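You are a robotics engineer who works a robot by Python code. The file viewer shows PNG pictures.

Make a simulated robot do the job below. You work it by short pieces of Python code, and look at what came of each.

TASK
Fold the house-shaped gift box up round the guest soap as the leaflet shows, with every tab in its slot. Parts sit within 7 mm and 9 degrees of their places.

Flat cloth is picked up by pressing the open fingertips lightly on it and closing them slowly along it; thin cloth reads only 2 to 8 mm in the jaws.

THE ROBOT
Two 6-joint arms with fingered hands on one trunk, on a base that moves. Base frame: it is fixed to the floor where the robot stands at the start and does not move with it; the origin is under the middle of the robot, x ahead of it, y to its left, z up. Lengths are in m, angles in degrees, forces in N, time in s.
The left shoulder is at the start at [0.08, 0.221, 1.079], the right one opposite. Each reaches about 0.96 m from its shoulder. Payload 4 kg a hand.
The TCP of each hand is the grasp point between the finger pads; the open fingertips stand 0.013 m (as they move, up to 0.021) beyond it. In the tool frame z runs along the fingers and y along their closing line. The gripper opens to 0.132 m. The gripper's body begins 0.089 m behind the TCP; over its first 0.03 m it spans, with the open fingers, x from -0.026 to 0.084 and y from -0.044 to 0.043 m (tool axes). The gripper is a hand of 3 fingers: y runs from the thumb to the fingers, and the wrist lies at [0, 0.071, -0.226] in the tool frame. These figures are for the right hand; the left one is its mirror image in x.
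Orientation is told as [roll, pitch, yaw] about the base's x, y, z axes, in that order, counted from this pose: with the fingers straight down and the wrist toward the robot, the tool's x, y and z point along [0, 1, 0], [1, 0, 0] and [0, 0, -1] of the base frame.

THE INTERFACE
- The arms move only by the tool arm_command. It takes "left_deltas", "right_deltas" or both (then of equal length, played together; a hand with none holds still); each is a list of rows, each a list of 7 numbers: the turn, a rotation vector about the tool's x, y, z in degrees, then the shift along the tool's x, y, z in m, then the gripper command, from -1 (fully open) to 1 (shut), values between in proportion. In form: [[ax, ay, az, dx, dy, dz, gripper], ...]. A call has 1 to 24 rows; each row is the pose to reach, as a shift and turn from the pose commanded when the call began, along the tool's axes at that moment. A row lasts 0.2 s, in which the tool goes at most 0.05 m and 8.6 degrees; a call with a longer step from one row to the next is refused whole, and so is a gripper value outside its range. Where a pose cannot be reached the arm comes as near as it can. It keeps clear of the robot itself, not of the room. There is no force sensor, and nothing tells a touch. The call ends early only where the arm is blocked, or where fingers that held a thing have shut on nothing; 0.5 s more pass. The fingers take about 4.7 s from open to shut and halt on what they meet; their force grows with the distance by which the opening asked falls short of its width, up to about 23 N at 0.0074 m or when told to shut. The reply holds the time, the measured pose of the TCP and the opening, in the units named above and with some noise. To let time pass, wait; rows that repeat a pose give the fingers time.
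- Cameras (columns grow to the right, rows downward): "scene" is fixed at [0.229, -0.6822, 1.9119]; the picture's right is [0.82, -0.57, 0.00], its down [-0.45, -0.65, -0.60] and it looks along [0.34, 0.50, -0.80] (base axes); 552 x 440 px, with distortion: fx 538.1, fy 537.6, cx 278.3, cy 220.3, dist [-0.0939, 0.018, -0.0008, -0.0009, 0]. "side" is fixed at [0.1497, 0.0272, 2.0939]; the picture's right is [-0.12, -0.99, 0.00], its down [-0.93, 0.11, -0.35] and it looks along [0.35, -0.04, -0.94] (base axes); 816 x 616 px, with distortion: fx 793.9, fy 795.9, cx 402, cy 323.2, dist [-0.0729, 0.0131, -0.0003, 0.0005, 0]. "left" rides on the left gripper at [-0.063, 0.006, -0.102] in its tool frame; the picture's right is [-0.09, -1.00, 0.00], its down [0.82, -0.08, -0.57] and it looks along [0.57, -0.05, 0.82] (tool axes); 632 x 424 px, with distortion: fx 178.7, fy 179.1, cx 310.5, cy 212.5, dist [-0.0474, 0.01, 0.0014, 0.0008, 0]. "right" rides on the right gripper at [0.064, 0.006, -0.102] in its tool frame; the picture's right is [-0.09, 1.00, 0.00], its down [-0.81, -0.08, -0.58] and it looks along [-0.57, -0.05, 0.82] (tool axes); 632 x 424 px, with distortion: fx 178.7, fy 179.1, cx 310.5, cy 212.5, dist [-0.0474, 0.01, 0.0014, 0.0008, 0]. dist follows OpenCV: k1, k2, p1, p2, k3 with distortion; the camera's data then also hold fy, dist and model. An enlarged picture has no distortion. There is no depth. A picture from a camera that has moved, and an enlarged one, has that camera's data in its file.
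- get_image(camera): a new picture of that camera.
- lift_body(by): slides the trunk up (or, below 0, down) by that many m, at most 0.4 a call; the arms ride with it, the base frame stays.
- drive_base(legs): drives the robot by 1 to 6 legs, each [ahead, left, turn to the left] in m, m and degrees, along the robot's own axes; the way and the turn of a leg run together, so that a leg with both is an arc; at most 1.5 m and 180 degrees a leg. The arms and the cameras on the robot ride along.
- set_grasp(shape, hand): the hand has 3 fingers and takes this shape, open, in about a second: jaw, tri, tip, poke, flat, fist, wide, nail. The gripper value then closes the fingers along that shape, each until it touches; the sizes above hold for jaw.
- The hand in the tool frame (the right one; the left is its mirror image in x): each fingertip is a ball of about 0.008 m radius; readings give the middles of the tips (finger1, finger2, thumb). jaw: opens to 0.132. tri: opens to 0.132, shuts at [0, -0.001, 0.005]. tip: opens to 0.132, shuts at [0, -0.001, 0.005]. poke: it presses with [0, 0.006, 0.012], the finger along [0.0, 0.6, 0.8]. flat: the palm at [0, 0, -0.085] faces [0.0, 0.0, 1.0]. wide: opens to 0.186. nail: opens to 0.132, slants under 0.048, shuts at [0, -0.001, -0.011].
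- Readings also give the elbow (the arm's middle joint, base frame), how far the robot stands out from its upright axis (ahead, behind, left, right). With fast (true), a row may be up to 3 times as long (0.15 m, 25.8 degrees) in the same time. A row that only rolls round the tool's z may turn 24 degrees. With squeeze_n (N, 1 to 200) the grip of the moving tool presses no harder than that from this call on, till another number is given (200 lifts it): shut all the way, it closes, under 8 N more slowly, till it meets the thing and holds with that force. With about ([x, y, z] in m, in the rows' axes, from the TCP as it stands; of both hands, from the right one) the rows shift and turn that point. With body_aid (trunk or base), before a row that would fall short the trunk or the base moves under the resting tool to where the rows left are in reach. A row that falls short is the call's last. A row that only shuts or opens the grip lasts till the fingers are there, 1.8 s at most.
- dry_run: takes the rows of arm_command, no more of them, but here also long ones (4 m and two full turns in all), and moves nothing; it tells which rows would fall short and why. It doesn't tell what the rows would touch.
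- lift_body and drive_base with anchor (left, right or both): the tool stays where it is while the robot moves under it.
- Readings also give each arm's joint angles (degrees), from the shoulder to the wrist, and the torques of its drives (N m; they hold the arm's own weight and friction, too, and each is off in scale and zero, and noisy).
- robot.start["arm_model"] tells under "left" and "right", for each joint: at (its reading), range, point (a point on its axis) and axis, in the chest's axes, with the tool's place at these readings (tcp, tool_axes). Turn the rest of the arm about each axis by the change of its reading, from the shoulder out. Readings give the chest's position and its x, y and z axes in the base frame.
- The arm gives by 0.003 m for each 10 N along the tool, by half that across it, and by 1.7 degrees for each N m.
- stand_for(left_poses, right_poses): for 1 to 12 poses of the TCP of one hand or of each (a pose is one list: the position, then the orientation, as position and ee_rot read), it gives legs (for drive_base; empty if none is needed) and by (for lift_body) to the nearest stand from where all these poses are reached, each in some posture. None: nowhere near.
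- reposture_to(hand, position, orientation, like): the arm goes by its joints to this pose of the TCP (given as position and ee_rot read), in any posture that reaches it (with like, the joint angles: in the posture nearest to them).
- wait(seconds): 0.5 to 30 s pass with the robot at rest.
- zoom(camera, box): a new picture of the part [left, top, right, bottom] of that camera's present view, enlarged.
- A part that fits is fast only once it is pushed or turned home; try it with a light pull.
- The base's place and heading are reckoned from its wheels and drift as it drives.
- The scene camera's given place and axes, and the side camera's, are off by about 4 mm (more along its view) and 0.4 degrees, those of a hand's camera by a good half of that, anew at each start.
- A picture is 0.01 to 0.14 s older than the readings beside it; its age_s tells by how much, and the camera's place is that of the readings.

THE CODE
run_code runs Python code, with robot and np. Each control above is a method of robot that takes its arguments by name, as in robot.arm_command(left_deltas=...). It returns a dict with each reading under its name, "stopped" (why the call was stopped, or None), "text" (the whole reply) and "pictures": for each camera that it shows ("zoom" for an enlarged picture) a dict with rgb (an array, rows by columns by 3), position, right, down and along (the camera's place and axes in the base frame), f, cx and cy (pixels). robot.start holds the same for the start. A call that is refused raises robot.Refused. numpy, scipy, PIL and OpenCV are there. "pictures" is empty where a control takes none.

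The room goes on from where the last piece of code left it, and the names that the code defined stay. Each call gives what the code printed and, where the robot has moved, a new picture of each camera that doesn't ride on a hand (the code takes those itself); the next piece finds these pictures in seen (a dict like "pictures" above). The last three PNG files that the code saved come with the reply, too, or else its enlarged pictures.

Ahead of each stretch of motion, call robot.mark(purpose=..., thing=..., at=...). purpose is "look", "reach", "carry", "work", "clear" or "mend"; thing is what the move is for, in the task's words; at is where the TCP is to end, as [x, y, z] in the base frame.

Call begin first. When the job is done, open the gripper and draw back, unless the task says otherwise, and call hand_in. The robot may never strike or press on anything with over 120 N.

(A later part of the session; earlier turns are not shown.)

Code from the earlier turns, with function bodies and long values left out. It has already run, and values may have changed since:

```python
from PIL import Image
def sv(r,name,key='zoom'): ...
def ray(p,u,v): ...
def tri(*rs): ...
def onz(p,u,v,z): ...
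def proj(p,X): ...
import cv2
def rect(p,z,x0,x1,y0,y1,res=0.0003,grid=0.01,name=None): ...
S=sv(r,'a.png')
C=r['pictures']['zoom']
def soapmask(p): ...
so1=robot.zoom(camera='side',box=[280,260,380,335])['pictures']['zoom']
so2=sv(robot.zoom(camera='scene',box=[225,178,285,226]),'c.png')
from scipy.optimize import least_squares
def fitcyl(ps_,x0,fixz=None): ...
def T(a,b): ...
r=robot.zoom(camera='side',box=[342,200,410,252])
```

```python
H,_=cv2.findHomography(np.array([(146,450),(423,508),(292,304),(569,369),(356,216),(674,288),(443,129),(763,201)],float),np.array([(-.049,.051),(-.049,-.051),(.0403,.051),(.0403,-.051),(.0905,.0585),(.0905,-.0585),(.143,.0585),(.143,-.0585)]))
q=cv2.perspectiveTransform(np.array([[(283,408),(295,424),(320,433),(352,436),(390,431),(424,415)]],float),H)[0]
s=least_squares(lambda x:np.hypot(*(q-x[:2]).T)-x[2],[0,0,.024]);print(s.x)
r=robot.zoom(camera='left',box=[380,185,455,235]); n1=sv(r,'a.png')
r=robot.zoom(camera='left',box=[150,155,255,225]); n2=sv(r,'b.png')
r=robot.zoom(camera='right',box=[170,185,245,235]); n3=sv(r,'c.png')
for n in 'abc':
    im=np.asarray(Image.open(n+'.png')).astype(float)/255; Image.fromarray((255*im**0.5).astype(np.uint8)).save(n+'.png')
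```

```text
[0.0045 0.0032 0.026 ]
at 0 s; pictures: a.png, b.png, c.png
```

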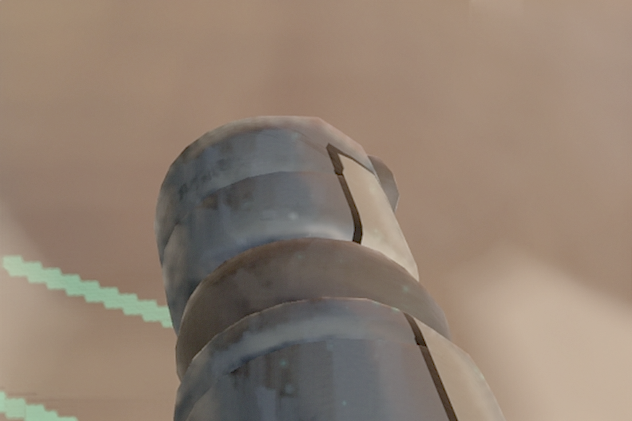

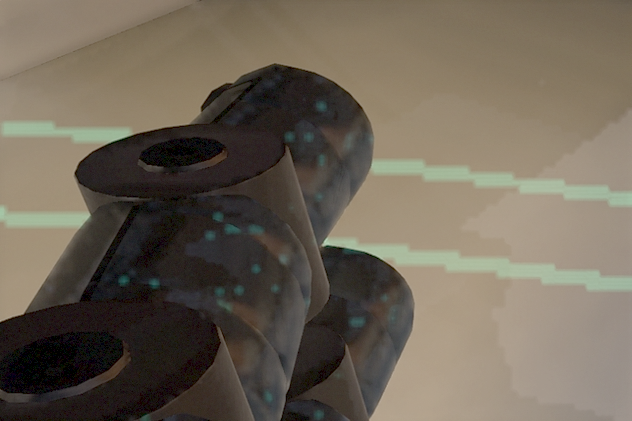

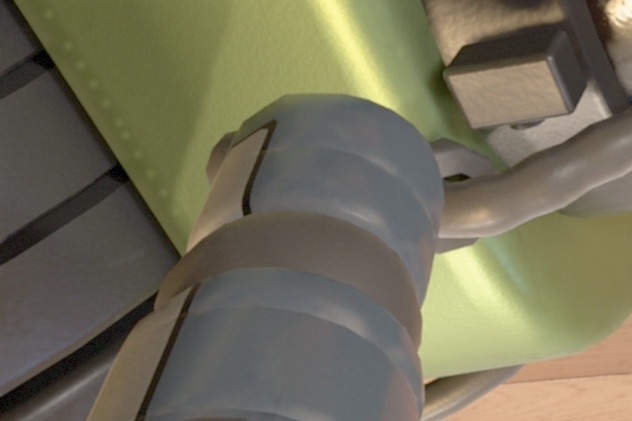

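```python
from scipy.spatial.transform import Rotation as Rot, Slerp
AM=robot.start['arm_model']
R0=np.array([[0,1,0],[1,0,0],[0,0,-1.]]).T
def rpy2R(r): return Rot.from_euler('xyz',r,degrees=True).as_matrix()@R0
def R2rpy(R): return Rot.from_matrix(R@R0.T).as_euler('xyz',degrees=True)
def rod(a,t):
    a=np.asarray(a,float);a=a/np.linalg.norm(a);t=np.radians(t)
    K=np.array([[0,-a[2],a[1]],[a[2],0,-a[0]],[-a[1],a[0],0]]);return np.eye(3)+np.sin(t)*K+(1-np.cos(t))*K@K
IDX=[0,1,3,4,5,6]
def fk(h,q,chest=(0,0,0),full=False):
    m=AM[h];R=np.eye(3);t=np.array(chest,float);P=[];A=[]
    for i in IDX:
        p=np.array(m['point'][i]);a=np.array(m['axis'][i]);P.append(R@p+t);A.append(R@a)
        Ri=rod(a,q[i]-m['at'][i]);t=t+R@(p-Ri@p);R=R@Ri
    p=R@np.array(m['tcp'])+t;Rt=R@np.array(m['tool_axes']).T
    return (p,Rt,np.array(P),np.array(A)) if full else (p,Rt)
def ik(h,p,R,chest,q0,n=60):
    q=np.array(q0,float);rg=np.array(AM[h]['range'])
    for _ in range(n):
        pp,RR,P,A=fk(h,q,chest,True)
        e=np.r_[p-pp,0.3*Rot.from_matrix(R@RR.T).as_rotvec()]
        if np.linalg.norm(e)<2e-5:break
        J=np.vstack([np.cross(A,pp-P).T,0.3*A.T])
        d=np.degrees(J.T@np.linalg.solve(J@J.T+1e-4*np.eye(6),e));d*=min(1,25/np.abs(d).max())
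        q[IDX]+=d;q=np.clip(q,rg[:,0],rg[:,1])
    return q,float(np.linalg.norm(e))
def margin(h,q):
    rg=np.array(AM[h]['range']);return float(np.minimum(q-rg[:,0],rg[:,1]-q)[IDX].min())
def ikall(h,p,R,chest):
    out=[]
    for a in (-100,0,100):
        for b in (-60,60):
            for c in (-100,100):
                q,e=ik(h,np.array(p),R,chest,[0,30,0,60,a,b,c])
                if e<5e-4 and not any(np.abs(q-o).max()<3 for o in out): out.append(q)
    return out
for h in ('left','right'):
    s=robot.start;p,R=fk(h,s[h+'_joint angles']);Ca=np.array(s['chest axes']).T
    print(Ca@p+s['chest position'],s[h+'_position'],R2rpy(Ca@R),s[h+'_ee_rot'])
    pp,RR,P,A=fk(h,s[h+'_joint angles'],full=True);print((P-pp)@RR,A@RR)
def Rzy(z,y):
    z=np.array(z,float);z/=np.linalg.norm(z);y=np.array(y,float);y-=z*(y@z);y/=np.linalg.norm(y);return np.c_[np.cross(y,z),y,z]
np.set_printoptions(precision=4,suppress=True,linewidth=160)
for cz in (1.08,1.25,1.4):
  for nm,R in [('down',rpy2R([0,0,0])),('down y=+Y',Rzy([0,0,-1],[0,1,0])),('fwd',Rzy([1,0,0],[0,0,1])),('shake',Rzy([1,0,0],[0,1,0])),('shake-',Rzy([1,0,0],[0,-1,0])),('side45',Rzy([0,-1,-1],[0,0,1])),('side45b',Rzy([0,-1,-1],[-1,0,0])),('side45c',Rzy([0,-1,-1],[1,0,0]))]:
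    print(cz,nm,[np.round(q[IDX]).astype(int).tolist() for q in ikall('left',[0.70,-0.26,0.80],R,(0.05,-0.28,cz))])
```

```text
[0.6875 0.4426 0.5382] [0.6878, 0.4434, 0.5352] [ 10.6612 -27.0252  -2.5276] [10.6, -26.7, -2.6]
[[-0.0881 -0.2387 -0.8777]
 [-0.1052 -0.2857 -0.787 ]
 [-0.0843 -0.2    -0.4205]
 [-0.0615 -0.1248 -0.3354]
 [ 0.      0.0707 -0.2256]
 [ 0.      0.0257 -0.172 ]] [[ 0.1648  0.4544 -0.8755]
 [-0.9507  0.3095 -0.0184]
 [-0.9507  0.3095 -0.0184]
 [-0.2646 -0.8408 -0.4722]
 [-0.9632  0.2061  0.1729]
 [ 0.      0.6428 -0.766 ]]
[ 0.2647 -0.2099  1.1306] [0.2684, -0.2081, 1.1296] [-0.0382 -0.0769 -0.0165] [0.0, 0.1, 0.0]
[[-0.0116 -0.1846 -0.0533]
 [-0.0115 -0.1847  0.0503]
 [ 0.0055  0.1888  0.0976]
 [ 0.0048  0.1741 -0.0174]
 [-0.0001  0.0707 -0.2256]
 [-0.0001  0.0257 -0.1721]] [[ 0.0007 -0.0013  1.    ]
 [-0.9989  0.0456  0.0007]
 [-0.9989  0.0456  0.0007]
 [-0.0209 -0.4445 -0.8956]
 [-0.9997  0.0174  0.0147]
 [ 0.     -0.6428  0.7661]]
1.08 down []
1.08 down y=+Y [[-13, 45, 82, 42, -111, 124], [-13, 45, 82, -138, 111, -56]]
1.08 fwd [[-30, 9, 114, -23, -78, 25], [-30, 9, 114, 157, 78, -155]]
1.08 shake [[-21, 0, 112, -137, 29, -129], [-20, 0, 112, 43, -29, 51]]
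1.08 shake- [[-38, 11, 99, -86, -79, -20], [-38, 11, 99, 94, 79, 160]]
1.08 side45 []
1.08 side45b [[-5, 29, 100, 30, -79, -150], [-5, 29, 100, -150, 79, 30]]
1.08 side45c []
1.25 down []
1.25 down y=+Y [[-13, 35, 71, 39, -94, 110], [-13, 35, 71, -141, 94, -70]]
1.25 fwd [[-30, 3, 92, -29, -53, 39], [-30, 3, 92, 151, 53, -141]]
1.25 shake [[-21, -1, 84, -73, 20, 162], [-21, -1, 84, 107, -20, -18]]
1.25 shake- [[-38, 11, 70, -92, -78, 9], [-38, 11, 70, 88, 78, -171]]
1.25 side45 [[-9, 34, 71, 5, -104, -80]]
1.25 side45b [[-5, 20, 84, 35, -58, -164], [-5, 20, 84, -145, 58, 16]]
1.25 side45c []
1.4 down []
1.4 down y=+Y [[-13, 37, 42, 41, -74, 93], [-13, 37, 42, -139, 74, -87]]
1.4 fwd [[-30, 10, 58, -48, -31, 65], [-30, 10, 58, 132, 31, -115]]
1.4 shake [[-21, 15, 36, -29, 44, 112], [-21, 15, 36, 151, -44, -68]]
1.4 shake- []
1.4 side45 [[-9, 37, 40, 5, -76, -82]]
1.4 side45b [[-5, 22, 55, -128, 38, -8], [-5, 22, 55, 52, -38, 171]]
1.4 side45c []
at 0 s; pictures: none, as the robot has not moved
```

```python
hz=robot.zoom(camera='scene',box=[70,250,200,360])['pictures']['zoom']
st=robot.start
pR=np.array(st['right_position']);RR=rpy2R(st['right_ee_rot'])
def ontool(p,u,v,P,R,x):
    o,d=ray(p,u,v);o=R.T@(o-P);d=R.T@d;return o+d*(x-o[0])/d[0]
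for n,u,v,x in [('thumb j',121,296,0.011),('thumb tip',110,362,0),('thumb base',140,205,0),('f j2',405,159,0.023),('f j3',442,185,0.022),('f tip',446,194,0.012),('f base',328,130,0.012)]:
    print(n,ontool(hz,u,v,pR,RR,x))
r=robot.zoom(camera='left',box=[80,130,520,424]); hl=sv(r,'a.png')
im=np.asarray(Image.open('a.png')).astype(float)/255; Image.fromarray((255*im**0.5).astype(np.uint8)).save('a.png')
e1=robot.zoom(camera='side',box=[470,270,560,325])['pictures']['zoom']
e2=robot.zoom(camera='scene',box=[300,290,370,350])['pictures']['zoom']
rect(e1,0.7825,0.61,0.69,-0.31,-0.19,res=0.00015,name='b.png');rect(e2,0.7825,0.61,0.69,-0.34,-0.21,res=0.00015,name='c.png')
```

```text
thumb j [ 0.011  -0.0626  0.0053]
thumb tip [ 0.     -0.0788  0.0285]
thumb base [-0.     -0.0394 -0.064 ]
f j2 [0.023  0.0669 0.0399]
f j3 [0.022  0.0791 0.0745]
f tip [0.012  0.0772 0.0661]
f base [ 0.012   0.0383 -0.0283]
at 0 s; pictures: a.png, b.png, c.png
```

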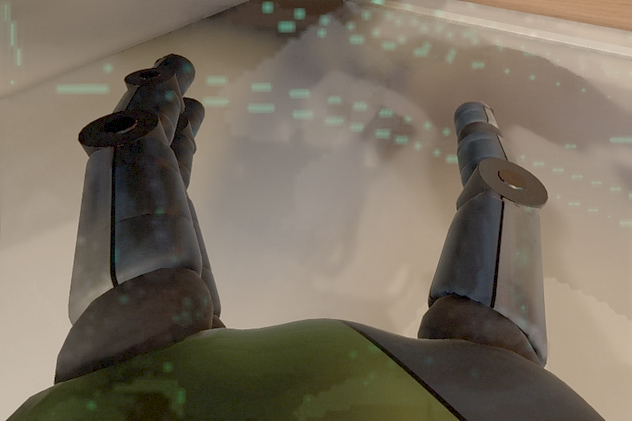

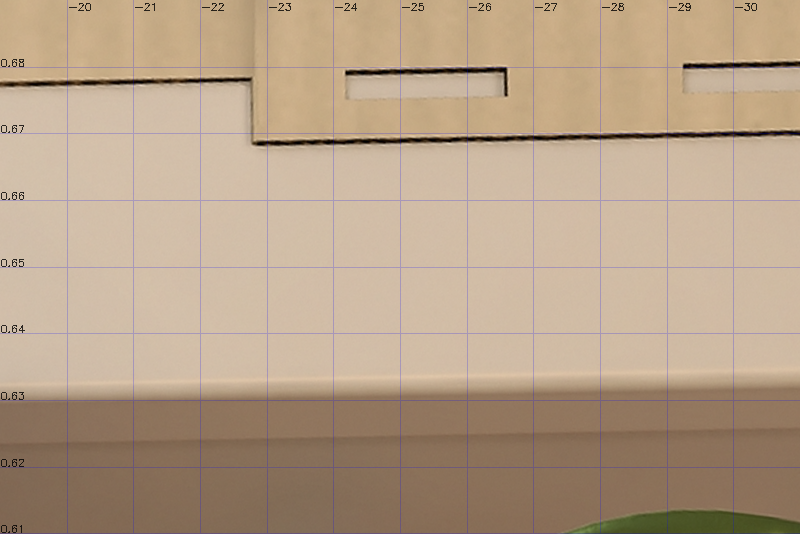

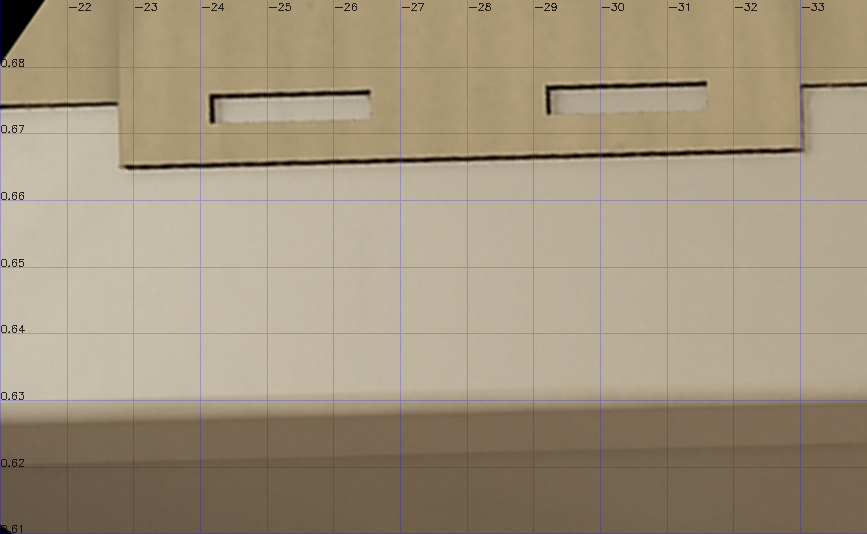

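```python
pL=np.array(st['left_position']);RL=rpy2R(st['left_ee_rot'])
print(RL.T@(hl['position']-pL))
for n,u,v,x in [('thumb j2',511,180,-0.011),('thumb j3',482,130,-0.005),('thumb tip',475,120,0),('thumb base',487,345,0),('f j2',120,124,-0.023),('f j3',146,75,-0.022),('f tip',174,75,-0.012),('f base',135,345,-0.012)]:
    print(n,ontool(hl,u,v,pL,RL,x))
print('knob',T((517,331),(621,685)))
def Rh(az,pitch,roll):
    # fingers point to heading az, pitched down; roll 0: fingers above thumb; roll +90: fingers to the right
    z=np.array([np.cos(np.radians(az))*np.cos(np.radians(pitch)),np.sin(np.radians(az))*np.cos(np.radians(pitch)),-np.sin(np.radians(pitch))])
    y=np.array([np.cos(np.radians(az))*np.sin(np.radians(pitch)),np.sin(np.radians(az))*np.sin(np.radians(pitch)),np.cos(np.radians(pitch))])
    return Rzy(z,rod(z,roll)@y)
KP={'right':[('drag',[0.72,-0.278,0.79],Rh(0,35,90)),('gab',[0.615,-0.278,0.76],Rh(0,0,90)),('gab2',[0.63,-0.278,0.82],Rh(0,0,90)),('lip',[0.61,-0.278,0.782],Rh(0,0,0)),('roof',[0.62,-0.278,0.90],Rh(0,30,0)),('front',[0.67,-0.278,0.80],Rh(0,30,0))],
'left':[('pick',[0.70,0.10,0.795],Rh(0,80,-90)),('place',[0.652,-0.278,0.795],Rh(0,70,-90)),('place2',[0.652,-0.278,0.795],Rh(0,90,-135)),('under',[0.80,-0.235,0.795],Rh(-60,25,-90)),('top',[0.70,-0.24,0.91],Rh(-70,25,-90)),('roof',[0.68,-0.26,0.86],Rh(-70,45,-90)),('u2',[0.80,-0.235,0.795],Rh(-60,35,0)),('r2',[0.68,-0.26,0.86],Rh(-70,45,0))]}
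for ch in [(0,0,1.15),(0.03,-0.15,1.22),(0.0,-0.22,1.25)]:
    print(ch)
    for h in KP:
        for n,p,R in KP[h]: print('  ',h,n,[np.round(q[IDX]).astype(int).tolist() for q in ikall(h,p,R,ch)])
```

```text
[-0.0641  0.0062 -0.1006]
thumb j2 [-0.011  -0.0548 -0.0495]
thumb j3 [-0.005  -0.0665 -0.0145]
thumb tip [ 0.     -0.0734  0.0013]
thumb base [ 0.     -0.0323 -0.0862]
f j2 [-0.023   0.0566 -0.0506]
f j3 [-0.022   0.0683 -0.0213]
f tip [-0.012   0.0724 -0.0002]
f base [-0.012   0.0316 -0.09  ]
knob (array([ 0.6321, -0.266 ,  0.6398]), [0.009929999850211908, 0.009929999850212038])
(0, 0, 1.15)
   right drag [[16, 18, 98, -127, 79, -119], [16, 18, 98, 53, -79, 61]]
   right gab [[22, -7, 101, 88, -62, 5]]
   right gab2 [[21, -4, 108, 82, -62, 16], [21, -4, 108, -98, 62, -164]]
   right lip [[10, -9, 119, 9, -60, -11]]
   right roof []
   right front [[7, 16, 111, 3, -107, -6]]
   left pick [[-5, 39, 79, 40, -101, 106], [-5, 39, 79, -140, 101, -74]]
   left place [[-41, 52, 55, 20, -67, 122], [-41, 52, 55, -160, 67, -58]]
   left place2 []
   left under []
   left top [[-21, 54, 50, 72, -96, 29], [-22, 54, 50, -108, 96, -151]]
   left roof [[-26, 60, 40, 58, -98, 40], [-26, 60, 40, -122, 98, -140]]
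   left u2 []
   left r2 [[-34, 60, 48, 3, -105, -35]]
(0.03, -0.15, 1.22)
   right drag [[-3, 8, 99, -135, 60, -114], [-3, 8, 99, 45, -60, 66]]
   right gab [[-5, -13, 95, 101, -36, -14], [-5, -13, 95, -79, 36, 166]]
   right gab2 [[-4, -13, 105, 87, -36, 3]]
   right lip [[-19, -14, 111, -18, -50, 24], [-19, -14, 111, 162, 50, -156]]
   right roof []
   right front [[-13, 8, 108, -4, -97, 12]]
   left pick [[10, 32, 80, 43, -106, 91], [10, 32, 80, -137, 106, -89]]
   left place [[-31, 29, 84, 26, -76, 116], [-31, 29, 84, -154, 76, -64]]
   left place2 [[-31, 35, 76, 9, -72, 166]]
   left under []
   left top [[-9, 37, 69, 75, -108, 28], [-9, 37, 69, -105, 108, -152]]
   left roof [[-15, 39, 68, 61, -111, 40], [-15, 39, 68, -119, 111, -140]]
   left u2 [[-16, 48, 46, 10, -83, -44]]
   left r2 [[-23, 38, 79, 4, -114, -45]]
(0.0, -0.22, 1.25)
   right drag [[-11, 13, 87, -138, 49, -113], [-11, 13, 87, 42, -49, 67]]
   right gab [[-17, -6, 83, 117, -27, -30], [-17, -6, 83, -63, 27, 150]]
   right gab2 [[-16, -6, 93, 96, -24, -6]]
   right lip [[-28, -5, 98, -28, -50, 38], [-28, -5, 98, 152, 50, -142]]
   right roof [[-23, 13, 114, -8, -109, 19]]
   right front [[-21, 14, 95, -7, -91, 19]]
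   left pick [[16, 39, 63, 42, -102, 79], [16, 39, 63, -138, 102, -101]]
   left place [[-23, 27, 82, 31, -77, 107], [-23, 27, 82, -149, 77, -73]]
   left place2 [[-24, 33, 74, 15, -70, 158]]
   left under []
   left top [[-2, 41, 57, 73, -112, 18], [-2, 41, 57, -107, 112, -162]]
   left roof [[-8, 42, 58, 59, -114, 30], [-8, 42, 58, -121, 114, -150]]
   left u2 [[-10, 54, 29, 12, -74, -53]]
   left r2 [[-16, 37, 75, 4, -109, -53]]
at 0 s; pictures: none, as the robot has not moved
```

```python
print(robot.get_image(camera='left').keys())
print(np.array([robot.get_image(camera='left')['pictures']['left']['position'] for _ in range(4)]))
from scipy.interpolate import CubicSpline, PchipInterpolator
from scipy.spatial.transform import RotationSpline
CMD={h:[np.array(st[h+'_position']),rpy2R(st[h+'_ee_rot']),0.132] for h in ('left','right')}
LAST=dict(st); WMAX={'left':0.132,'right':0.132}
def rows(h,tr,base=None):
    p0,Rb=(base or CMD[h])[:2]
    return [[*map(float,Rot.from_matrix(Rb.T@R).as_rotvec(degrees=True)),*map(float,Rb.T@(p-p0)),float(np.clip(1-2*w/WMAX[h],-1,1))] for p,R,w in tr]
def steps(h,tr):
    a=[CMD[h]]+list(tr)
    return max(np.linalg.norm(a[i+1][0]-a[i][0]) for i in range(len(tr))),max(np.degrees(Rot.from_matrix(a[i][1].T@a[i+1][1]).magnitude()) for i in range(len(tr)))
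def spline(h,wps,ns,ease=True):
    a=[CMD[h]]+[[np.array(w[0],float),w[1],w[2]] for w in wps];t=np.r_[0,np.cumsum(ns)];N=t[-1]
    s=np.arange(1,N+1)/N
    if ease and N>3:
        v=np.minimum(1,np.minimum(np.arange(1,N+1),np.arange(N,0,-1))/2.5);s=np.cumsum(v)/v.sum()
    tt=np.minimum(s*N,N)
    P=PchipInterpolator(t,[x[0] for x in a])(tt);W=np.interp(tt,t,[x[2] for x in a]);Rs=Slerp(t,Rot.from_matrix([x[1] for x in a]))(tt).as_matrix()
    return [[P[i],Rs[i],W[i]] for i in range(N)]
def show(r=None):
    r=r or LAST
    for h in ('left','right'):
        print(h,'p',np.array(r[h+'_position']),'err mm',np.round((np.array(r[h+'_position'])-CMD[h][0])*1e3,1),'rot err',np.round(Rot.from_matrix(rpy2R(r[h+'_ee_rot'])@CMD[h][1].T).as_rotvec(degrees=True),1),'w',r[h+'_gripper_width'],'\n   q',r[h+'_joint angles'],'tq',r[h+'_joint torques'],'\n   tips',r[h+'_fingertips'])
    print('t',r['time_s'],'chest',r['chest position'],'stopped',r['stopped'])
def run(left=None,right=None,quiet=False,**kw):
    global LAST
    T_={h:list(t) for h,t in (('left',left),('right',right)) if t is not None};N=max(len(t) for t in T_.values())
    for h in T_:
        T_[h]+=[T_[h][-1]]*(N-len(T_[h]));d,a=steps(h,T_[h]);assert d<0.05 and a<8.6,(h,d,a)
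    k=int(np.ceil(N/24));ed=np.round(np.linspace(0,N,k+1)).astype(int)
    for i,j in zip(ed[:-1],ed[1:]):
        r=robot.arm_command(**{h+'_deltas':rows(h,t[i:j]) for h,t in T_.items()},**kw);LAST=r
        for h,t in T_.items(): CMD[h]=[t[j-1][0].copy(),t[j-1][1].copy(),t[j-1][2]]
        if r['stopped']: print('STOPPED',r['text']);break
    if not quiet: show()
    return r
def sim(h,tr,chest=None,q=None,every=4):
    q=np.array(LAST[h+'_joint angles'] if q is None else q);chest=LAST['chest position'] if chest is None else chest;mm=999;me=0;md=0
    for i,(p,R,w) in enumerate(tr):
        q2,e=ik(h,p,R,chest,q);md=max(md,np.abs(q2-q).max());q=q2;mm=min(mm,margin(h,q));me=max(me,e)
        if every and (i%every==0 or i==len(tr)-1):
            P=fk(h,q,chest,True)[2];print(i,np.round(p,3),np.round(q[IDX]),'wrist',np.round(P[4],3),'elbow',np.round(P[2],3))
    print(h,'margin',round(mm,1),'err',round(me,5),'max dq',round(md,1));return q
ch=(0.02,-0.15,1.28)
KP['left']=[('pick',[0.70,0.10,0.795],Rh(0,85,-90)),('place',[0.652,-0.278,0.795],Rh(0,85,-90)),('u2',[0.82,-0.235,0.80],Rh(-75,30,0)),('top',[0.71,-0.245,0.92],Rh(-80,25,0)),('r2',[0.68,-0.26,0.86],Rh(-80,30,0)),('r3',[0.63,-0.26,0.86],Rh(-80,30,0))]
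for h in KP:
    for n,p,R in KP[h]: print('  ',h,n,[np.round(q[IDX]).astype(int).tolist() for q in ikall(h,p,R,ch)])
```

```text
dict_keys(['stopped', 'text', 'taken', 'pictures'])
[[0.6505 0.3635 0.6158]
 [0.6505 0.3635 0.6158]
 [0.6505 0.3635 0.6158]
 [0.6505 0.3635 0.6158]]
   right drag [[-3, 9, 88, -130, 53, -123], [-3, 9, 88, 50, -53, 57]]
   right gab [[-4, -9, 80, 114, -39, -30], [-4, -9, 80, -66, 40, 150]]
   right gab2 [[-4, -10, 92, 101, -37, -13], [-4, -10, 92, -79, 37, 167]]
   right lip [[-18, -12, 99, -21, -41, 28], [-18, -12, 99, 159, 41, -152]]
   right roof [[-14, 5, 119, -5, -105, 12]]
   right front [[-13, 7, 99, -4, -87, 12]]
   left pick [[10, 35, 64, 41, -100, 86], [10, 35, 64, -139, 100, -94]]
   left place [[-27, 38, 61, 34, -76, 114], [-27, 38, 61, -146, 76, -66]]
   left u2 []
   left top [[-14, 38, 69, 23, -97, -61], [-14, 38, 69, -157, 97, 119]]
   left r2 [[-17, 34, 70, 18, -94, -60], [-17, 34, 70, -162, 94, 120]]
   left r3 [[-19, 26, 83, 18, -98, -57], [-19, 26, 83, -162, 98, 123]]
at 0 s; pictures: none, as the robot has not moved
```

```python
ch0=np.array([0.0,0,1.079])
def jpath(h,qs,ns,chest,w=0.132,q0=None):
    q0=np.array(LAST[h+'_joint angles'] if q0 is None else q0);t=np.r_[0,np.cumsum(ns)];N=t[-1]
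    v=np.minimum(1,np.minimum(np.arange(1,N+1),np.arange(N,0,-1))/2.5);s=np.cumsum(v)/v.sum()
    Q=PchipInterpolator(t,[q0]+[np.array(q,float) for q in qs])(s*N)
    p0,Rr=fk(h,q0,chest);dp=CMD[h][0]-p0;dR=Rot.from_matrix(CMD[h][1]@Rr.T).as_rotvec()
    out=[]
    for q,si in zip(Q,s):
        p,R=fk(h,q,chest);out.append([p+dp*(1-si),(Rot.from_rotvec(dR*(1-si))*Rot.from_matrix(R)).as_matrix(),CMD[h][2]+(w-CMD[h][2])*si])
    return out
tl=jpath('left',[[22,22,0,74,-17,-98,-15.6],[24,8,0,100,-10,-100,10],[18,10,0,110,8,-102,40]],[7,7,7],ch0)
trr=jpath('right',[[-3,30,0,118,0,-25,5]],[21],ch0)
for p,R,w in tl[::2]: print(np.round(p,3),'cam',np.round(p+R@[-0.084,0,-0.102],3),'fing',np.round(p+R@[0.02,0.08,0.005],3),'wrist',np.round(p+R@[0,0.071,-0.226],3))
for p,R,w in trr[::2]: print(np.round(p,3),np.round(R[:,2],2))
print(steps('left',tl),steps('right',trr))
print(robot.dry_run(left_deltas=rows('left',tl),right_deltas=rows('right',trr))['text'])
```

```text
[0.683 0.448 0.533] cam [0.641 0.348 0.607] fing [0.756 0.465 0.568] wrist [0.644 0.405 0.762]
[0.663 0.466 0.525] cam [0.621 0.361 0.593] fing [0.734 0.483 0.562] wrist [0.62  0.412 0.751]
[0.641 0.479 0.521] cam [0.6   0.371 0.585] fing [0.711 0.496 0.562] wrist [0.593 0.416 0.744]
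[0.622 0.485 0.524] cam [0.579 0.375 0.583] fing [0.69  0.503 0.567] wrist [0.566 0.416 0.743]
[0.599 0.488 0.532] cam [0.56  0.374 0.587] fing [0.663 0.509 0.579] wrist [0.534 0.411 0.746]
[0.571 0.49  0.548] cam [0.546 0.371 0.6  ] fing [0.626 0.52  0.602] wrist [0.498 0.403 0.756]
[0.554 0.492 0.574] cam [0.543 0.371 0.626] fing [0.595 0.532 0.633] wrist [0.472 0.396 0.774]
[0.557 0.491 0.606] cam [0.556 0.371 0.662] fing [0.586 0.538 0.667] wrist [0.466 0.391 0.8  ]
[0.569 0.473 0.634] cam [0.571 0.358 0.7  ] fing [0.586 0.527 0.694] wrist [0.464 0.378 0.825]
[0.585 0.441 0.656] cam [0.588 0.335 0.734] fing [0.593 0.502 0.71 ] wrist [0.469 0.361 0.846]
[0.597 0.417 0.666] cam [0.6   0.318 0.753] fing [0.601 0.483 0.715] wrist [0.474 0.349 0.857]
[ 0.258 -0.209  1.131] [-0.07 -0.   -1.  ]
[ 0.219 -0.211  1.15 ] [-0.38 -0.02 -0.92]
[ 0.192 -0.213  1.19 ] [-0.68 -0.03 -0.73]
[ 0.188 -0.214  1.241] [-0.89 -0.05 -0.45]
[ 0.211 -0.214  1.295] [-0.99 -0.06 -0.12]
[ 0.26  -0.214  1.34 ] [-0.97 -0.07  0.23]
[ 0.331 -0.212  1.369] [-0.83 -0.07  0.56]
[ 0.417 -0.209  1.372] [-0.58 -0.07  0.81]
[ 0.509 -0.206  1.345] [-0.27 -0.06  0.96]
[ 0.597 -0.202  1.288] [ 0.09 -0.05  1.  ]
[ 0.643 -0.2    1.24 ] [ 0.29 -0.04  0.96]
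(np.float64(0.022027924984374204), np.float64(6.147883550505341)) (np.float64(0.05353122446576877), np.float64(10.14541661415591))
right hand would fall short: row 2, 3, 4, 5, 6, 7, 8, 9, 10, 19 (row 2: the arm would meet the robot's body; short by 0.004 m and 2.0 degrees; another posture of the arm reaches the last pose; with body_aid the robot looks for a place from which the rows are in reach)
left fingertips at the last pose, as now bent (base frame): [[0.624, 0.46, 0.72], [0.605, 0.473, 0.713], [0.584, 0.369, 0.608]]
right fingertips at the last pose, as now bent (base frame): [[0.572, -0.198, 1.267], [0.574, -0.222, 1.265], [0.714, -0.192, 1.223]]
at 0 s; pictures: scene, side
```

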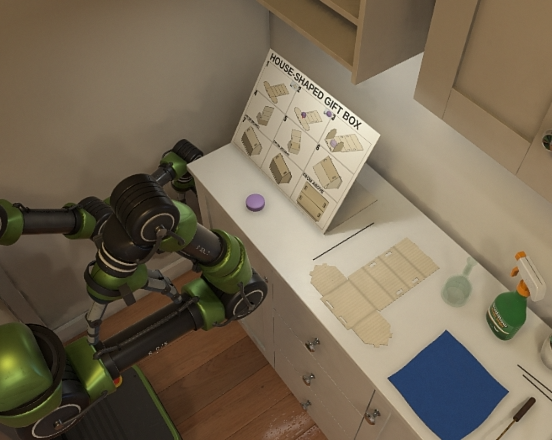

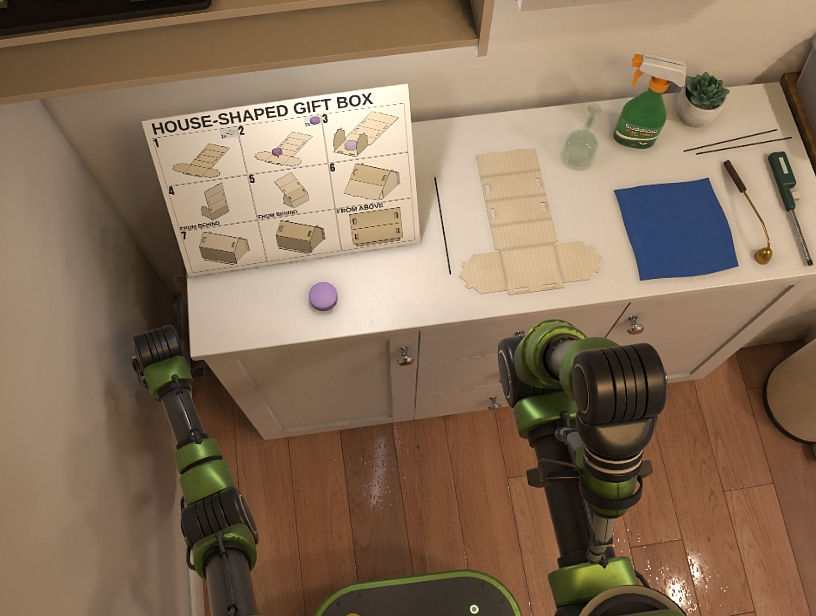

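```python
RL0=CMD['left'][1]
tl=spline('left',[([0.60,0.445,0.54],rod([0,1,0],-7)@RL0,0.132),([0.53,0.42,0.58],rod([1,0,0],-6)@rod([0,1,0],-15)@RL0,0.12),([0.51,0.34,0.70],Rh(0,50,-25),0.09)],[6,5,7])
trr=jpath('right',[[-3,68,0,108,-1,102,1],[-3,48,0,106,0,50,1]],[7,11],ch0)
for p,R,w in tl[::2]: print(np.round(p,3),'cam',np.round(p+R@[-0.084,0,-0.102],3),'fing',np.round(p+R@[0.02,0.08,0.005],3),'wrist',np.round(p+R@[0,0.071,-0.226],3))
sim('left',tl,ch0)
for p,R,w in trr[::3]: print(np.round(p,3),np.round(R[:,2],2))
print(steps('left',tl),steps('right',trr))
print(robot.dry_run(left_deltas=rows('left',tl),right_deltas=rows('right',trr))['text'])
```

```text
[0.681 0.444 0.535] cam [0.638 0.344 0.611] fing [0.754 0.461 0.571] wrist [0.641 0.404 0.765]
[0.652 0.445 0.536] cam [0.606 0.345 0.61 ] fing [0.723 0.462 0.574] wrist [0.602 0.405 0.764]
[0.62  0.445 0.538] cam [0.57  0.345 0.61 ] fing [0.689 0.462 0.58 ] wrist [0.56  0.405 0.764]
[0.588 0.444 0.542] cam [0.535 0.346 0.613] fing [0.655 0.462 0.587] wrist [0.517 0.408 0.766]
[0.551 0.434 0.559] cam [0.494 0.338 0.631] fing [0.616 0.454 0.607] wrist [0.467 0.407 0.779]
[0.529 0.419 0.582] cam [0.469 0.326 0.655] fing [0.59  0.442 0.632] wrist [0.433 0.403 0.798]
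[0.519 0.399 0.611] cam [0.467 0.311 0.694] fing [0.579 0.433 0.658] wrist [0.424 0.398 0.828]
[0.513 0.374 0.65 ] cam [0.467 0.291 0.741] fing [0.569 0.417 0.692] wrist [0.418 0.388 0.866]
[0.51  0.347 0.69 ] cam [0.47  0.269 0.79 ] fing [0.563 0.397 0.729] wrist [0.414 0.374 0.905]
0 [0.681 0.444 0.535] [  18.   36.   55.  -12. -100.  -16.] wrist [0.641 0.404 0.765] elbow [0.315 0.298 0.798]
4 [0.62  0.445 0.538] [  21.   22.   78.  -11. -103.  -20.] wrist [0.56  0.405 0.763] elbow [0.239 0.282 0.745]
8 [0.551 0.434 0.559] [  26.    9.   98.   -6. -106.  -23.] wrist [0.467 0.408 0.778] elbow [0.162 0.261 0.715]
12 [0.519 0.399 0.611] [  27.    4.  112.    4. -115.  -16.] wrist [0.424 0.398 0.828] elbow [0.137 0.251 0.709]
16 [0.51  0.347 0.69 ] [  25.    7.  125.   20. -115.    7.] wrist [0.406 0.375 0.916] elbow [0.155 0.257 0.713]
17 [0.51 0.34 0.7 ] [  25.    8.  126.   23. -115.   11.] wrist [0.404 0.372 0.927] elbow [0.159 0.258 0.714]
left margin 0.0 err 0.14383 max dq 6.6
[ 0.271 -0.208  1.134] [-0.05 -0.   -1.  ]
[ 0.289 -0.207  1.167] [-0.38 -0.02 -0.92]
[ 0.3   -0.207  1.192] [-0.66 -0.03 -0.75]
[ 0.298 -0.208  1.213] [-0.84 -0.05 -0.54]
[ 0.311 -0.209  1.253] [-0.98 -0.06 -0.19]
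[ 0.36  -0.208  1.298] [-0.97 -0.06  0.25]
(np.float64(0.026510965931843343), np.float64(3.7345929143333008)) (np.float64(0.025186537047370866), np.float64(8.952579486335269))
left hand would fall short: row 13, 14, 15, 16, 17, 18 (row 13: joint 5 at its end (1 is at the shoulder); short by 0.007 m and 1.0 degrees; the last pose is in reach with the trunk moved by 0.15 m; with body_aid the robot looks for a place from which the rows are in reach)
left fingertips at the last pose, as now bent (base frame): [[0.568, 0.36, 0.743], [0.56, 0.381, 0.736], [0.46, 0.307, 0.653]]
right fingertips at the last pose, as now bent (base frame): [[0.353, -0.199, 1.246], [0.355, -0.223, 1.246], [0.419, -0.205, 1.38]]
at 0 s; pictures: scene, side
```

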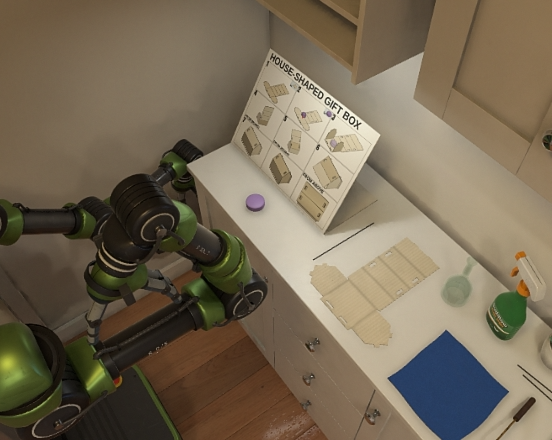

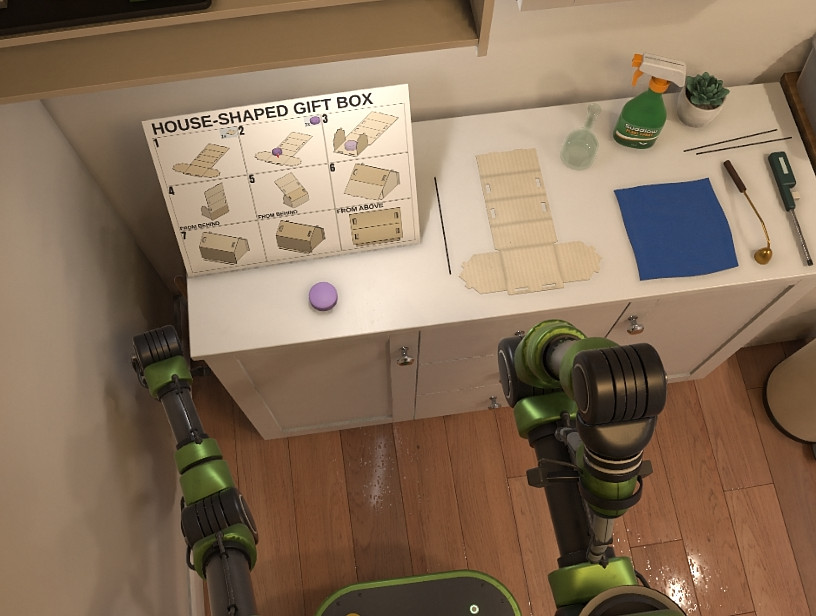

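```python
tl=spline('left',[([0.60,0.446,0.54],rod([0,1,0],-7)@RL0,0.132),([0.53,0.425,0.58],rod([1,0,0],-5)@rod([0,1,0],-21)@RL0,0.12),([0.525,0.38,0.68],Rh(8,28,-12),0.09)],[7,6,7])
trr=jpath('right',[[-3,68,0,108,-1,102,1],[-3,48,0,106,0,50,1]],[7,13],ch0)
for p,R,w in tl[::3]: print(np.round(p,3),'cam',np.round(p+R@[-0.084,0,-0.102],3),'fing',np.round(p+R@[0.02,0.08,0.005],3))
sim('left',tl,ch0,every=0)
d=robot.dry_run(left_deltas=rows('left',tl),right_deltas=rows('right',trr))['text'];print(d)
if 'fall short' not in d:
    robot.mark(purpose='reach',thing='guest soap',at=[0.70,0.10,0.795])
    run(left=tl,right=trr)
```

```text
[0.682 0.444 0.535] cam [0.639 0.344 0.611] fing [0.755 0.461 0.571]
[0.643 0.446 0.536] cam [0.596 0.346 0.61 ] fing [0.714 0.463 0.576]
[0.603 0.446 0.54 ] cam [0.552 0.347 0.61 ] fing [0.671 0.463 0.583]
[0.557 0.439 0.554] cam [0.498 0.342 0.622] fing [0.619 0.459 0.605]
[0.53  0.424 0.582] cam [0.463 0.33  0.646] fing [0.584 0.447 0.64 ]
[0.526 0.405 0.622] cam [0.458 0.312 0.686] fing [0.571 0.438 0.683]
[0.525 0.383 0.672] cam [0.456 0.291 0.735] fing [0.56  0.424 0.735]
left margin 11.4 err 1e-05 max dq 5.5
every row is in reach
left fingertips at the last pose, as now bent (base frame): [[0.563, 0.388, 0.744], [0.558, 0.411, 0.739], [0.496, 0.359, 0.613]]
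right fingertips at the last pose, as now bent (base frame): [[0.353, -0.199, 1.246], [0.355, -0.223, 1.246], [0.419, -0.205, 1.38]]
left p [0.5251 0.378  0.6808] err mm [ 0.1 -2.   0.8] rot err [-0.2 -0.1  0.1] w 0.0907 
   q [28.5, -5.6, 0.0, 127.0, 15.5, -102.1, -6.8] tq [1.95, 6.32, -0.2, 7.69, 0.29, 0.37, 0.16] 
   tips [[-0.0123, 0.054, 0.0063], [0.0122, 0.0528, 0.0062], [0.0003, -0.0528, 0.0037]]
right p [ 0.3905 -0.2081  1.3105] err mm [-1.2 -1.5 -0.3] rot err [-0.  -0.2 -0.2] w 0.1319 
   q [-2.8, 47.8, 0.0, 107.4, 0.1, 49.3, 1.0] tq [0.46, 17.97, -0.82, 2.95, -0.16, -0.72, 0.21] 
   tips [[0.0114, 0.0737, 0.0054], [-0.0118, 0.0735, 0.0044], [0.0008, -0.0746, 0.0041]]
t 5.5 chest [0.0022, 0.0007, 1.0792] stopped None
at 5 s; pictures: scene, side
```

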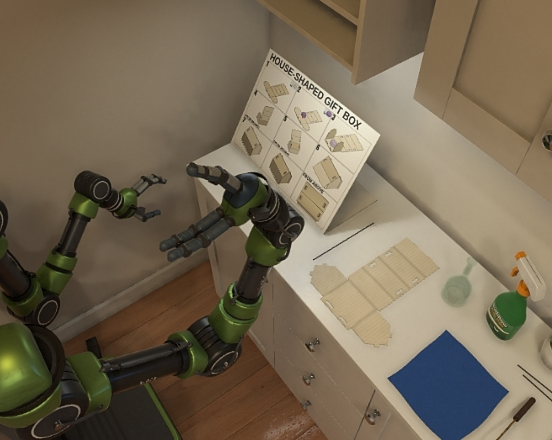

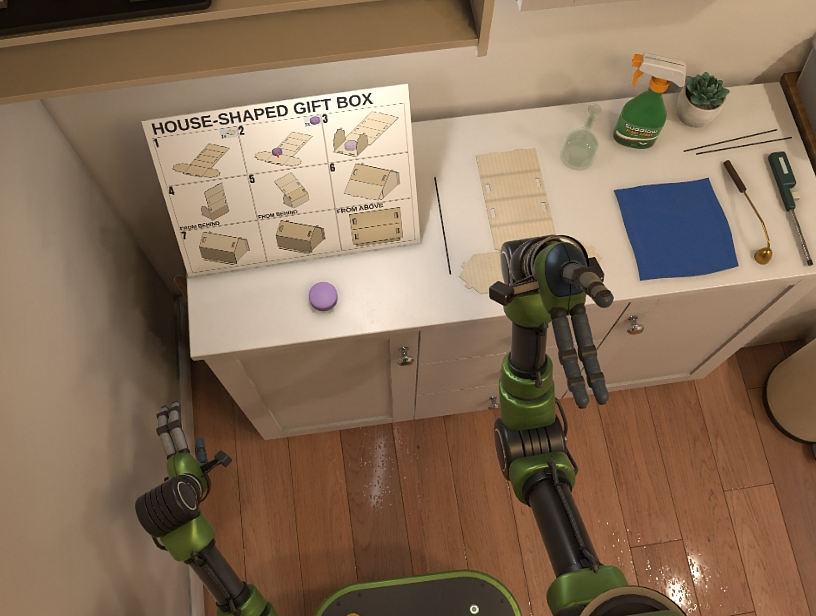

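```python
r=robot.lift_body(by=0.18);print(r['stopped'],r['chest position'])
r=robot.drive_base(legs=[[0.05,-0.15,0]]);LAST=r;print(r['text'])
for h in CMD: CMD[h][0]=np.array(r[h+'_position']);CMD[h][1]=rpy2R(r[h+'_ee_rot'])
ch=np.array([0.05,-0.15,1.259])
Rdrag=Rh(1,40,90)
qd=[q for q in ikall('right',[0.69,-0.278,0.84],Rdrag,ch) if q[5]<0][0];print(qd)
trr=jpath('right',[[-3,32,0,107,0,0,1],[-4,24,0,107,3,-28,8],qd],[8,5,11],ch)
Rpick=Rh(0,85,-90)
tl=spline('left',[([0.66,0.13,0.89],Rh(3,55,-55),0.08),([0.695,0.10,0.855],Rh(0,78,-90),0.075)],[12,12])
sim('left',tl,ch);sim('right',trr,ch)
print(steps('left',tl),steps('right',trr))
print(robot.dry_run(left_deltas=rows('left',tl),right_deltas=rows('right',trr))['text'])
```

```text
None [0.0027, 0.0004, 1.2586]
time_s: 10.2
left_position: [0.576, 0.2288, 0.8608]
left_ee_rot: [-21.6, -59.7, 32.4]
left_gripper_width: 0.0907
left_shape: jaw
left_fingertips: [[-0.0123, 0.054, 0.0063], [0.0122, 0.0528, 0.0062], [0.0003, -0.0528, 0.0037]]
left_joint angles: [28.5, -5.6, 0.0, 126.9, 15.5, -102.0, -6.8]
left_joint torques: [1.95, 6.24, -0.15, 7.72, 0.24, 0.43, 0.15]
left_elbow: [0.1328, 0.0729, 0.8826]
right_position: [0.44, -0.356, 1.4898]
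right_ee_rot: [-179.2, 64.4, -175.7]
right_gripper_width: 0.1319
right_shape: jaw
right_fingertips: [[0.0114, 0.0737, 0.0054], [-0.0118, 0.0735, 0.0044], [0.0008, -0.0746, 0.0041]]
right_joint angles: [-2.7, 47.8, 0.0, 107.5, 0.1, 49.2, 1.0]
right_joint torques: [0.09, 17.8, -0.6, 3.09, -0.28, -0.71, 0.15]
right_elbow: [0.4299, -0.3576, 1.037]
trunk travel left (down, up): [-0.512, 0.328]
robot x, y, heading: [0.0482, -0.1481, -0.1]
stands out: [0.617, 0.29, 0.424, 0.297]
chest position: [0.0525, -0.148, 1.2603]
chest axes: [[1.0, -0.0023, -0.0028], [0.0023, 1.0, 0.0007], [0.0028, -0.0007, 1.0]]
[ -2.8781   3.5644   0.     109.0294  42.1126 -68.3211  73.0474]
0 [0.58  0.224 0.863] [  27.   -4.  126.   16. -104.   -4.] wrist [0.415 0.217 1.032] elbow [0.139 0.076 0.883]
4 [0.614 0.182 0.879] [  19.    5.  122.   20. -115.   19.] wrist [0.473 0.19  1.069] elbow [0.196 0.094 0.89 ]
8 [0.644 0.147 0.888] [  15.   14.  115.   30. -115.   41.] wrist [0.527 0.179 1.092] elbow [0.249 0.103 0.905]
12 [0.664 0.126 0.89 ] [  14.   20.  108.   39. -115.   60.] wrist [0.57  0.179 1.1  ] elbow [0.285 0.109 0.92 ]
16 [0.68  0.111 0.883] [  12.   24.  101.   41. -115.   75.] wrist [0.605 0.168 1.099] elbow [0.31  0.108 0.933]
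20 [0.692 0.102 0.867] [  11.   27.   94.   43. -112.   87.] wrist [0.635 0.166 1.087] elbow [0.328 0.108 0.943]
23 [0.695 0.1   0.855] [  11.   28.   90.   44. -109.   93.] wrist [0.648 0.171 1.076] elbow [0.334 0.11  0.948]
left margin 0.0 err 0.03299 max dq 6.2
0 [ 0.452 -0.355  1.493] [ -3.  47. 106.  -0.  47.   1.] wrist [ 0.614 -0.346  1.321] elbow [ 0.427 -0.356  1.032]
4 [ 0.581 -0.349  1.483] [ -3.  39. 106.   0.  22.   0.] wrist [ 0.618 -0.345  1.249] elbow [ 0.391 -0.357  0.991]
8 [ 0.71  -0.34   1.399] [ -3.  31. 106.  -3.  -4.   4.] wrist [ 0.612 -0.343  1.184] elbow [ 0.353 -0.358  0.958]
12 [ 0.793 -0.335  1.263] [ -4.  24. 106.   3. -28.   8.] wrist [ 0.599 -0.337  1.128] elbow [ 0.315 -0.358  0.933]
16 [ 0.81  -0.339  1.096] [ -4.  17. 107.  12. -47.  25.] wrist [ 0.575 -0.34   1.069] elbow [ 0.271 -0.361  0.911]
20 [ 0.756 -0.313  0.92 ] [ -3.   8. 108.  30. -62.  53.] wrist [ 0.541 -0.346  1.014] elbow [ 0.22  -0.366  0.894]
23 [ 0.69  -0.278  0.84 ] [ -3.   4. 109.  42. -68.  73.] wrist [ 0.518 -0.352  0.985] elbow [ 0.189 -0.368  0.888]
right margin 38.0 err 2e-05 max dq 8.7
(np.float64(0.015314079294898092), np.float64(4.264700885038263)) (np.float64(0.049749935634741754), np.float64(13.621324009475675))
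left hand would fall short: row 6, 7, 8, 9, 10, 11, 12, 13, 14, 15, 16, 17 (row 6: joint 5 at its end (1 is at the shoulder); short by 0.006 m and 2.0 degrees; another posture of the arm reaches the last pose; with body_aid the robot looks for a place from which the rows are in reach)
right hand would fall short: row 23 (row 23: joint 6 at its end (1 is at the shoulder); short by 0.035 m and 301.0 degrees; another posture of the arm reaches the last pose; with body_aid the robot looks for a place from which the rows are in reach)
left fingertips at the last pose, as now bent (base frame): [[0.707, 0.155, 0.852], [0.684, 0.155, 0.846], [0.695, 0.049, 0.851]]
right fingertips at the last pose, as now bent (base frame): [[0.703, -0.352, 0.847], [0.688, -0.352, 0.828], [0.692, -0.203, 0.838]]
at 10 s; pictures: scene, side
```

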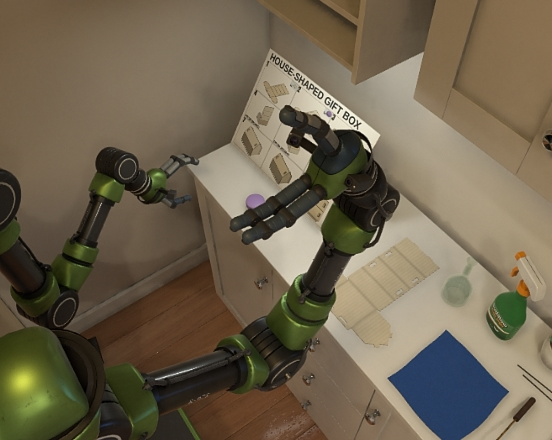

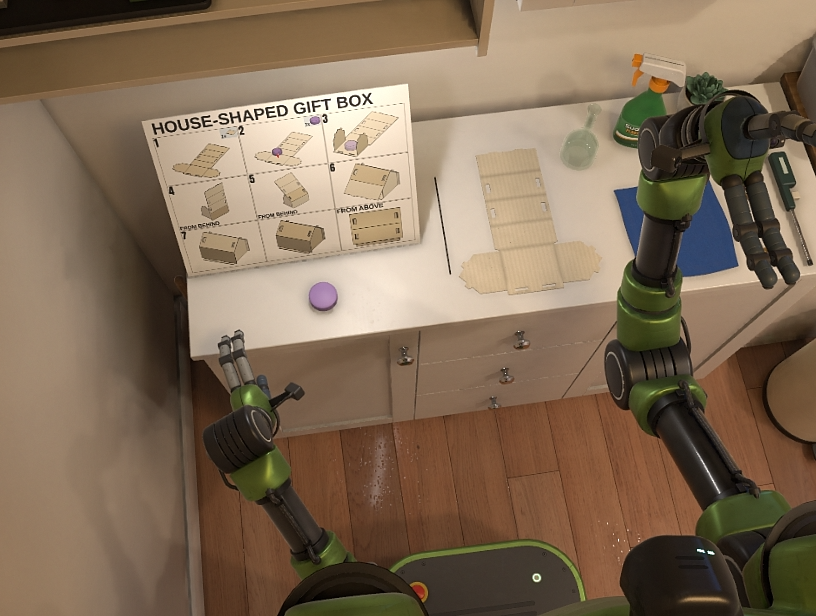

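```python
ch=np.array([0.05,-0.148,1.259])
Rdrag=Rh(1,40,90)
ph=[0.70,-0.278,0.835]
qd=[q for q in ikall('right',ph,Rdrag,ch) if q[5]<0][0]
ql=[q for q in ikall('left',[0.695,0.10,0.85],Rh(0,80,-90),ch) if q[5]<0][0]
tl=jpath('left',[ql],[20],ch,w=0.075)
for p,R,w in tl[::3]: print(np.round(p,3),'thumb',np.round(p+R@[0,-0.053,0.005],3))
robot.mark(purpose='reach',thing='gift box blank',at=ph)
try:
    r=robot.reposture_to(hand='right',position=ph,orientation=R2rpy(Rdrag).tolist(),like=qd.tolist());LAST=r
    CMD['right'][:2]=[np.array(ph),Rdrag];show()
    robot.mark(purpose='reach',thing='guest soap',at=[0.70,0.10,0.795])
    run(left=tl)
except robot.Refused as e: print(e)
```

```text
[0.581 0.229 0.86 ] thumb [0.563 0.214 0.812]
[0.612 0.226 0.851] thumb [0.596 0.2   0.808]
[0.641 0.216 0.843] thumb [0.627 0.181 0.806]
[0.665 0.199 0.836] thumb [0.653 0.155 0.807]
[0.682 0.173 0.833] thumb [0.673 0.125 0.813]
[0.692 0.141 0.837] thumb [0.687 0.089 0.825]
[0.695 0.105 0.848] thumb [0.695 0.052 0.842]
left p [0.575  0.231  0.8615] err mm [-1.   2.2  0.7] rot err [-0.1  0.1  0. ] w 0.0907 
   q [28.5, -5.5, 0.0, 126.9, 15.5, -102.0, -6.8] tq [1.52, 6.87, -0.13, 7.37, 0.23, 0.5, 0.13] 
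   tips [[-0.0123, 0.054, 0.0063], [0.0122, 0.0528, 0.0062], [0.0003, -0.0528, 0.0037]]
right p [ 0.6997 -0.2786  0.8348] err mm [-0.3 -0.6 -0.2] rot err [-0.1 -0.  -0. ] w 0.1319 
   q [-2.5, 4.4, 0.0, 107.6, 42.5, -67.9, 72.0] tq [-0.06, 10.65, -0.78, 6.81, 0.18, 0.61, 0.1] 
   tips [[0.0114, 0.0737, 0.0054], [-0.0118, 0.0735, 0.0044], [0.0008, -0.0746, 0.0041]]
t 14.7 chest [0.0515, -0.1468, 1.2595] stopped None
left p [0.6945 0.1012 0.8497] err mm [-0.5  1.2 -0.3] rot err [0.1 0.2 0.3] w 0.0756 
   q [10.8, 28.4, 0.0, 89.5, 44.2, -109.9, 94.6] tq [1.25, 17.34, -0.19, 7.35, 0.48, 0.22, 0.16] 
   tips [[-0.0117, 0.0456, 0.0044], [0.012, 0.0464, 0.005], [-0.0004, -0.0465, 0.0043]]
right p [ 0.6998 -0.2786  0.8348] err mm [-0.2 -0.6 -0.2] rot err [-0.1 -0.  -0. ] w 0.1319 
   q [-2.6, 4.3, 0.0, 107.8, 42.5, -67.9, 72.1] tq [0.7, 9.87, -0.76, 7.01, 0.26, 0.55, 0.02] 
   tips [[0.0114, 0.0737, 0.0054], [-0.0118, 0.0735, 0.0044], [0.0008, -0.0746, 0.0041]]
t 19.2 chest [0.0526, -0.147, 1.2595] stopped None
at 19 s; pictures: scene, side
```

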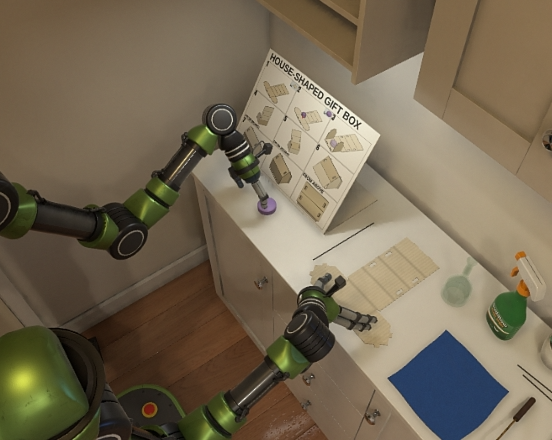

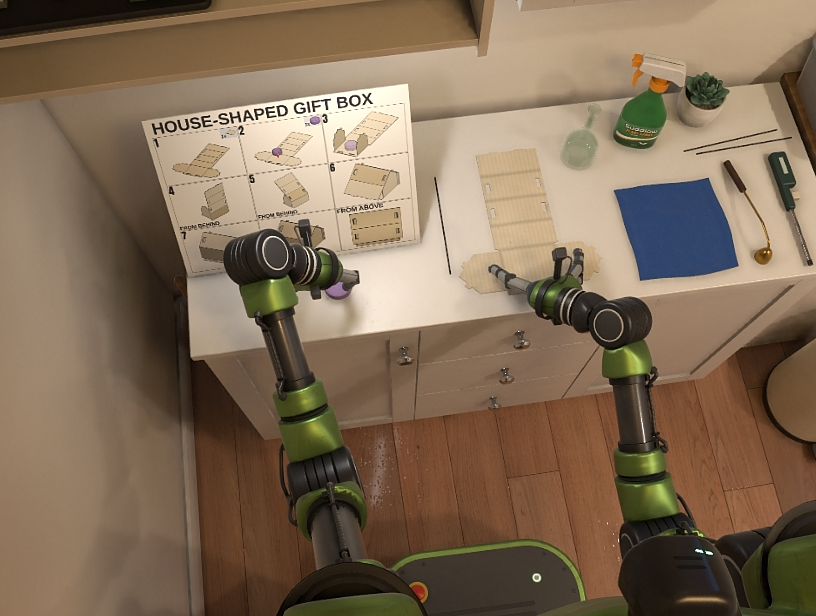

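```python
L0=sv(robot.zoom(camera='left',box=[150,40,480,300]),'a.png')
R0z=sv(robot.zoom(camera='right',box=[110,60,510,360]),'b.png')
so2=sv(robot.zoom(camera='scene',box=[235,178,295,226]),'c.png')
so1=robot.zoom(camera='side',box=[290,250,390,325])['pictures']['zoom']
print(fitcyl([so2],[0.72,0.08,0.78,0.02,0.025],0.7815))
print(fitcyl([L0],[0.72,0.08,0.78,0.02,0.025],0.7815))
```

```text
(array([0.7168, 0.0726, 0.7815, 0.0167, 0.0244]), np.float64(3.8088638455109667))
(array([ 0.7066,  0.0654,  0.7815, -0.0023,  0.0303]), np.float64(0.2108239715073657))
at 19 s; pictures: a.png, b.png, c.png
```

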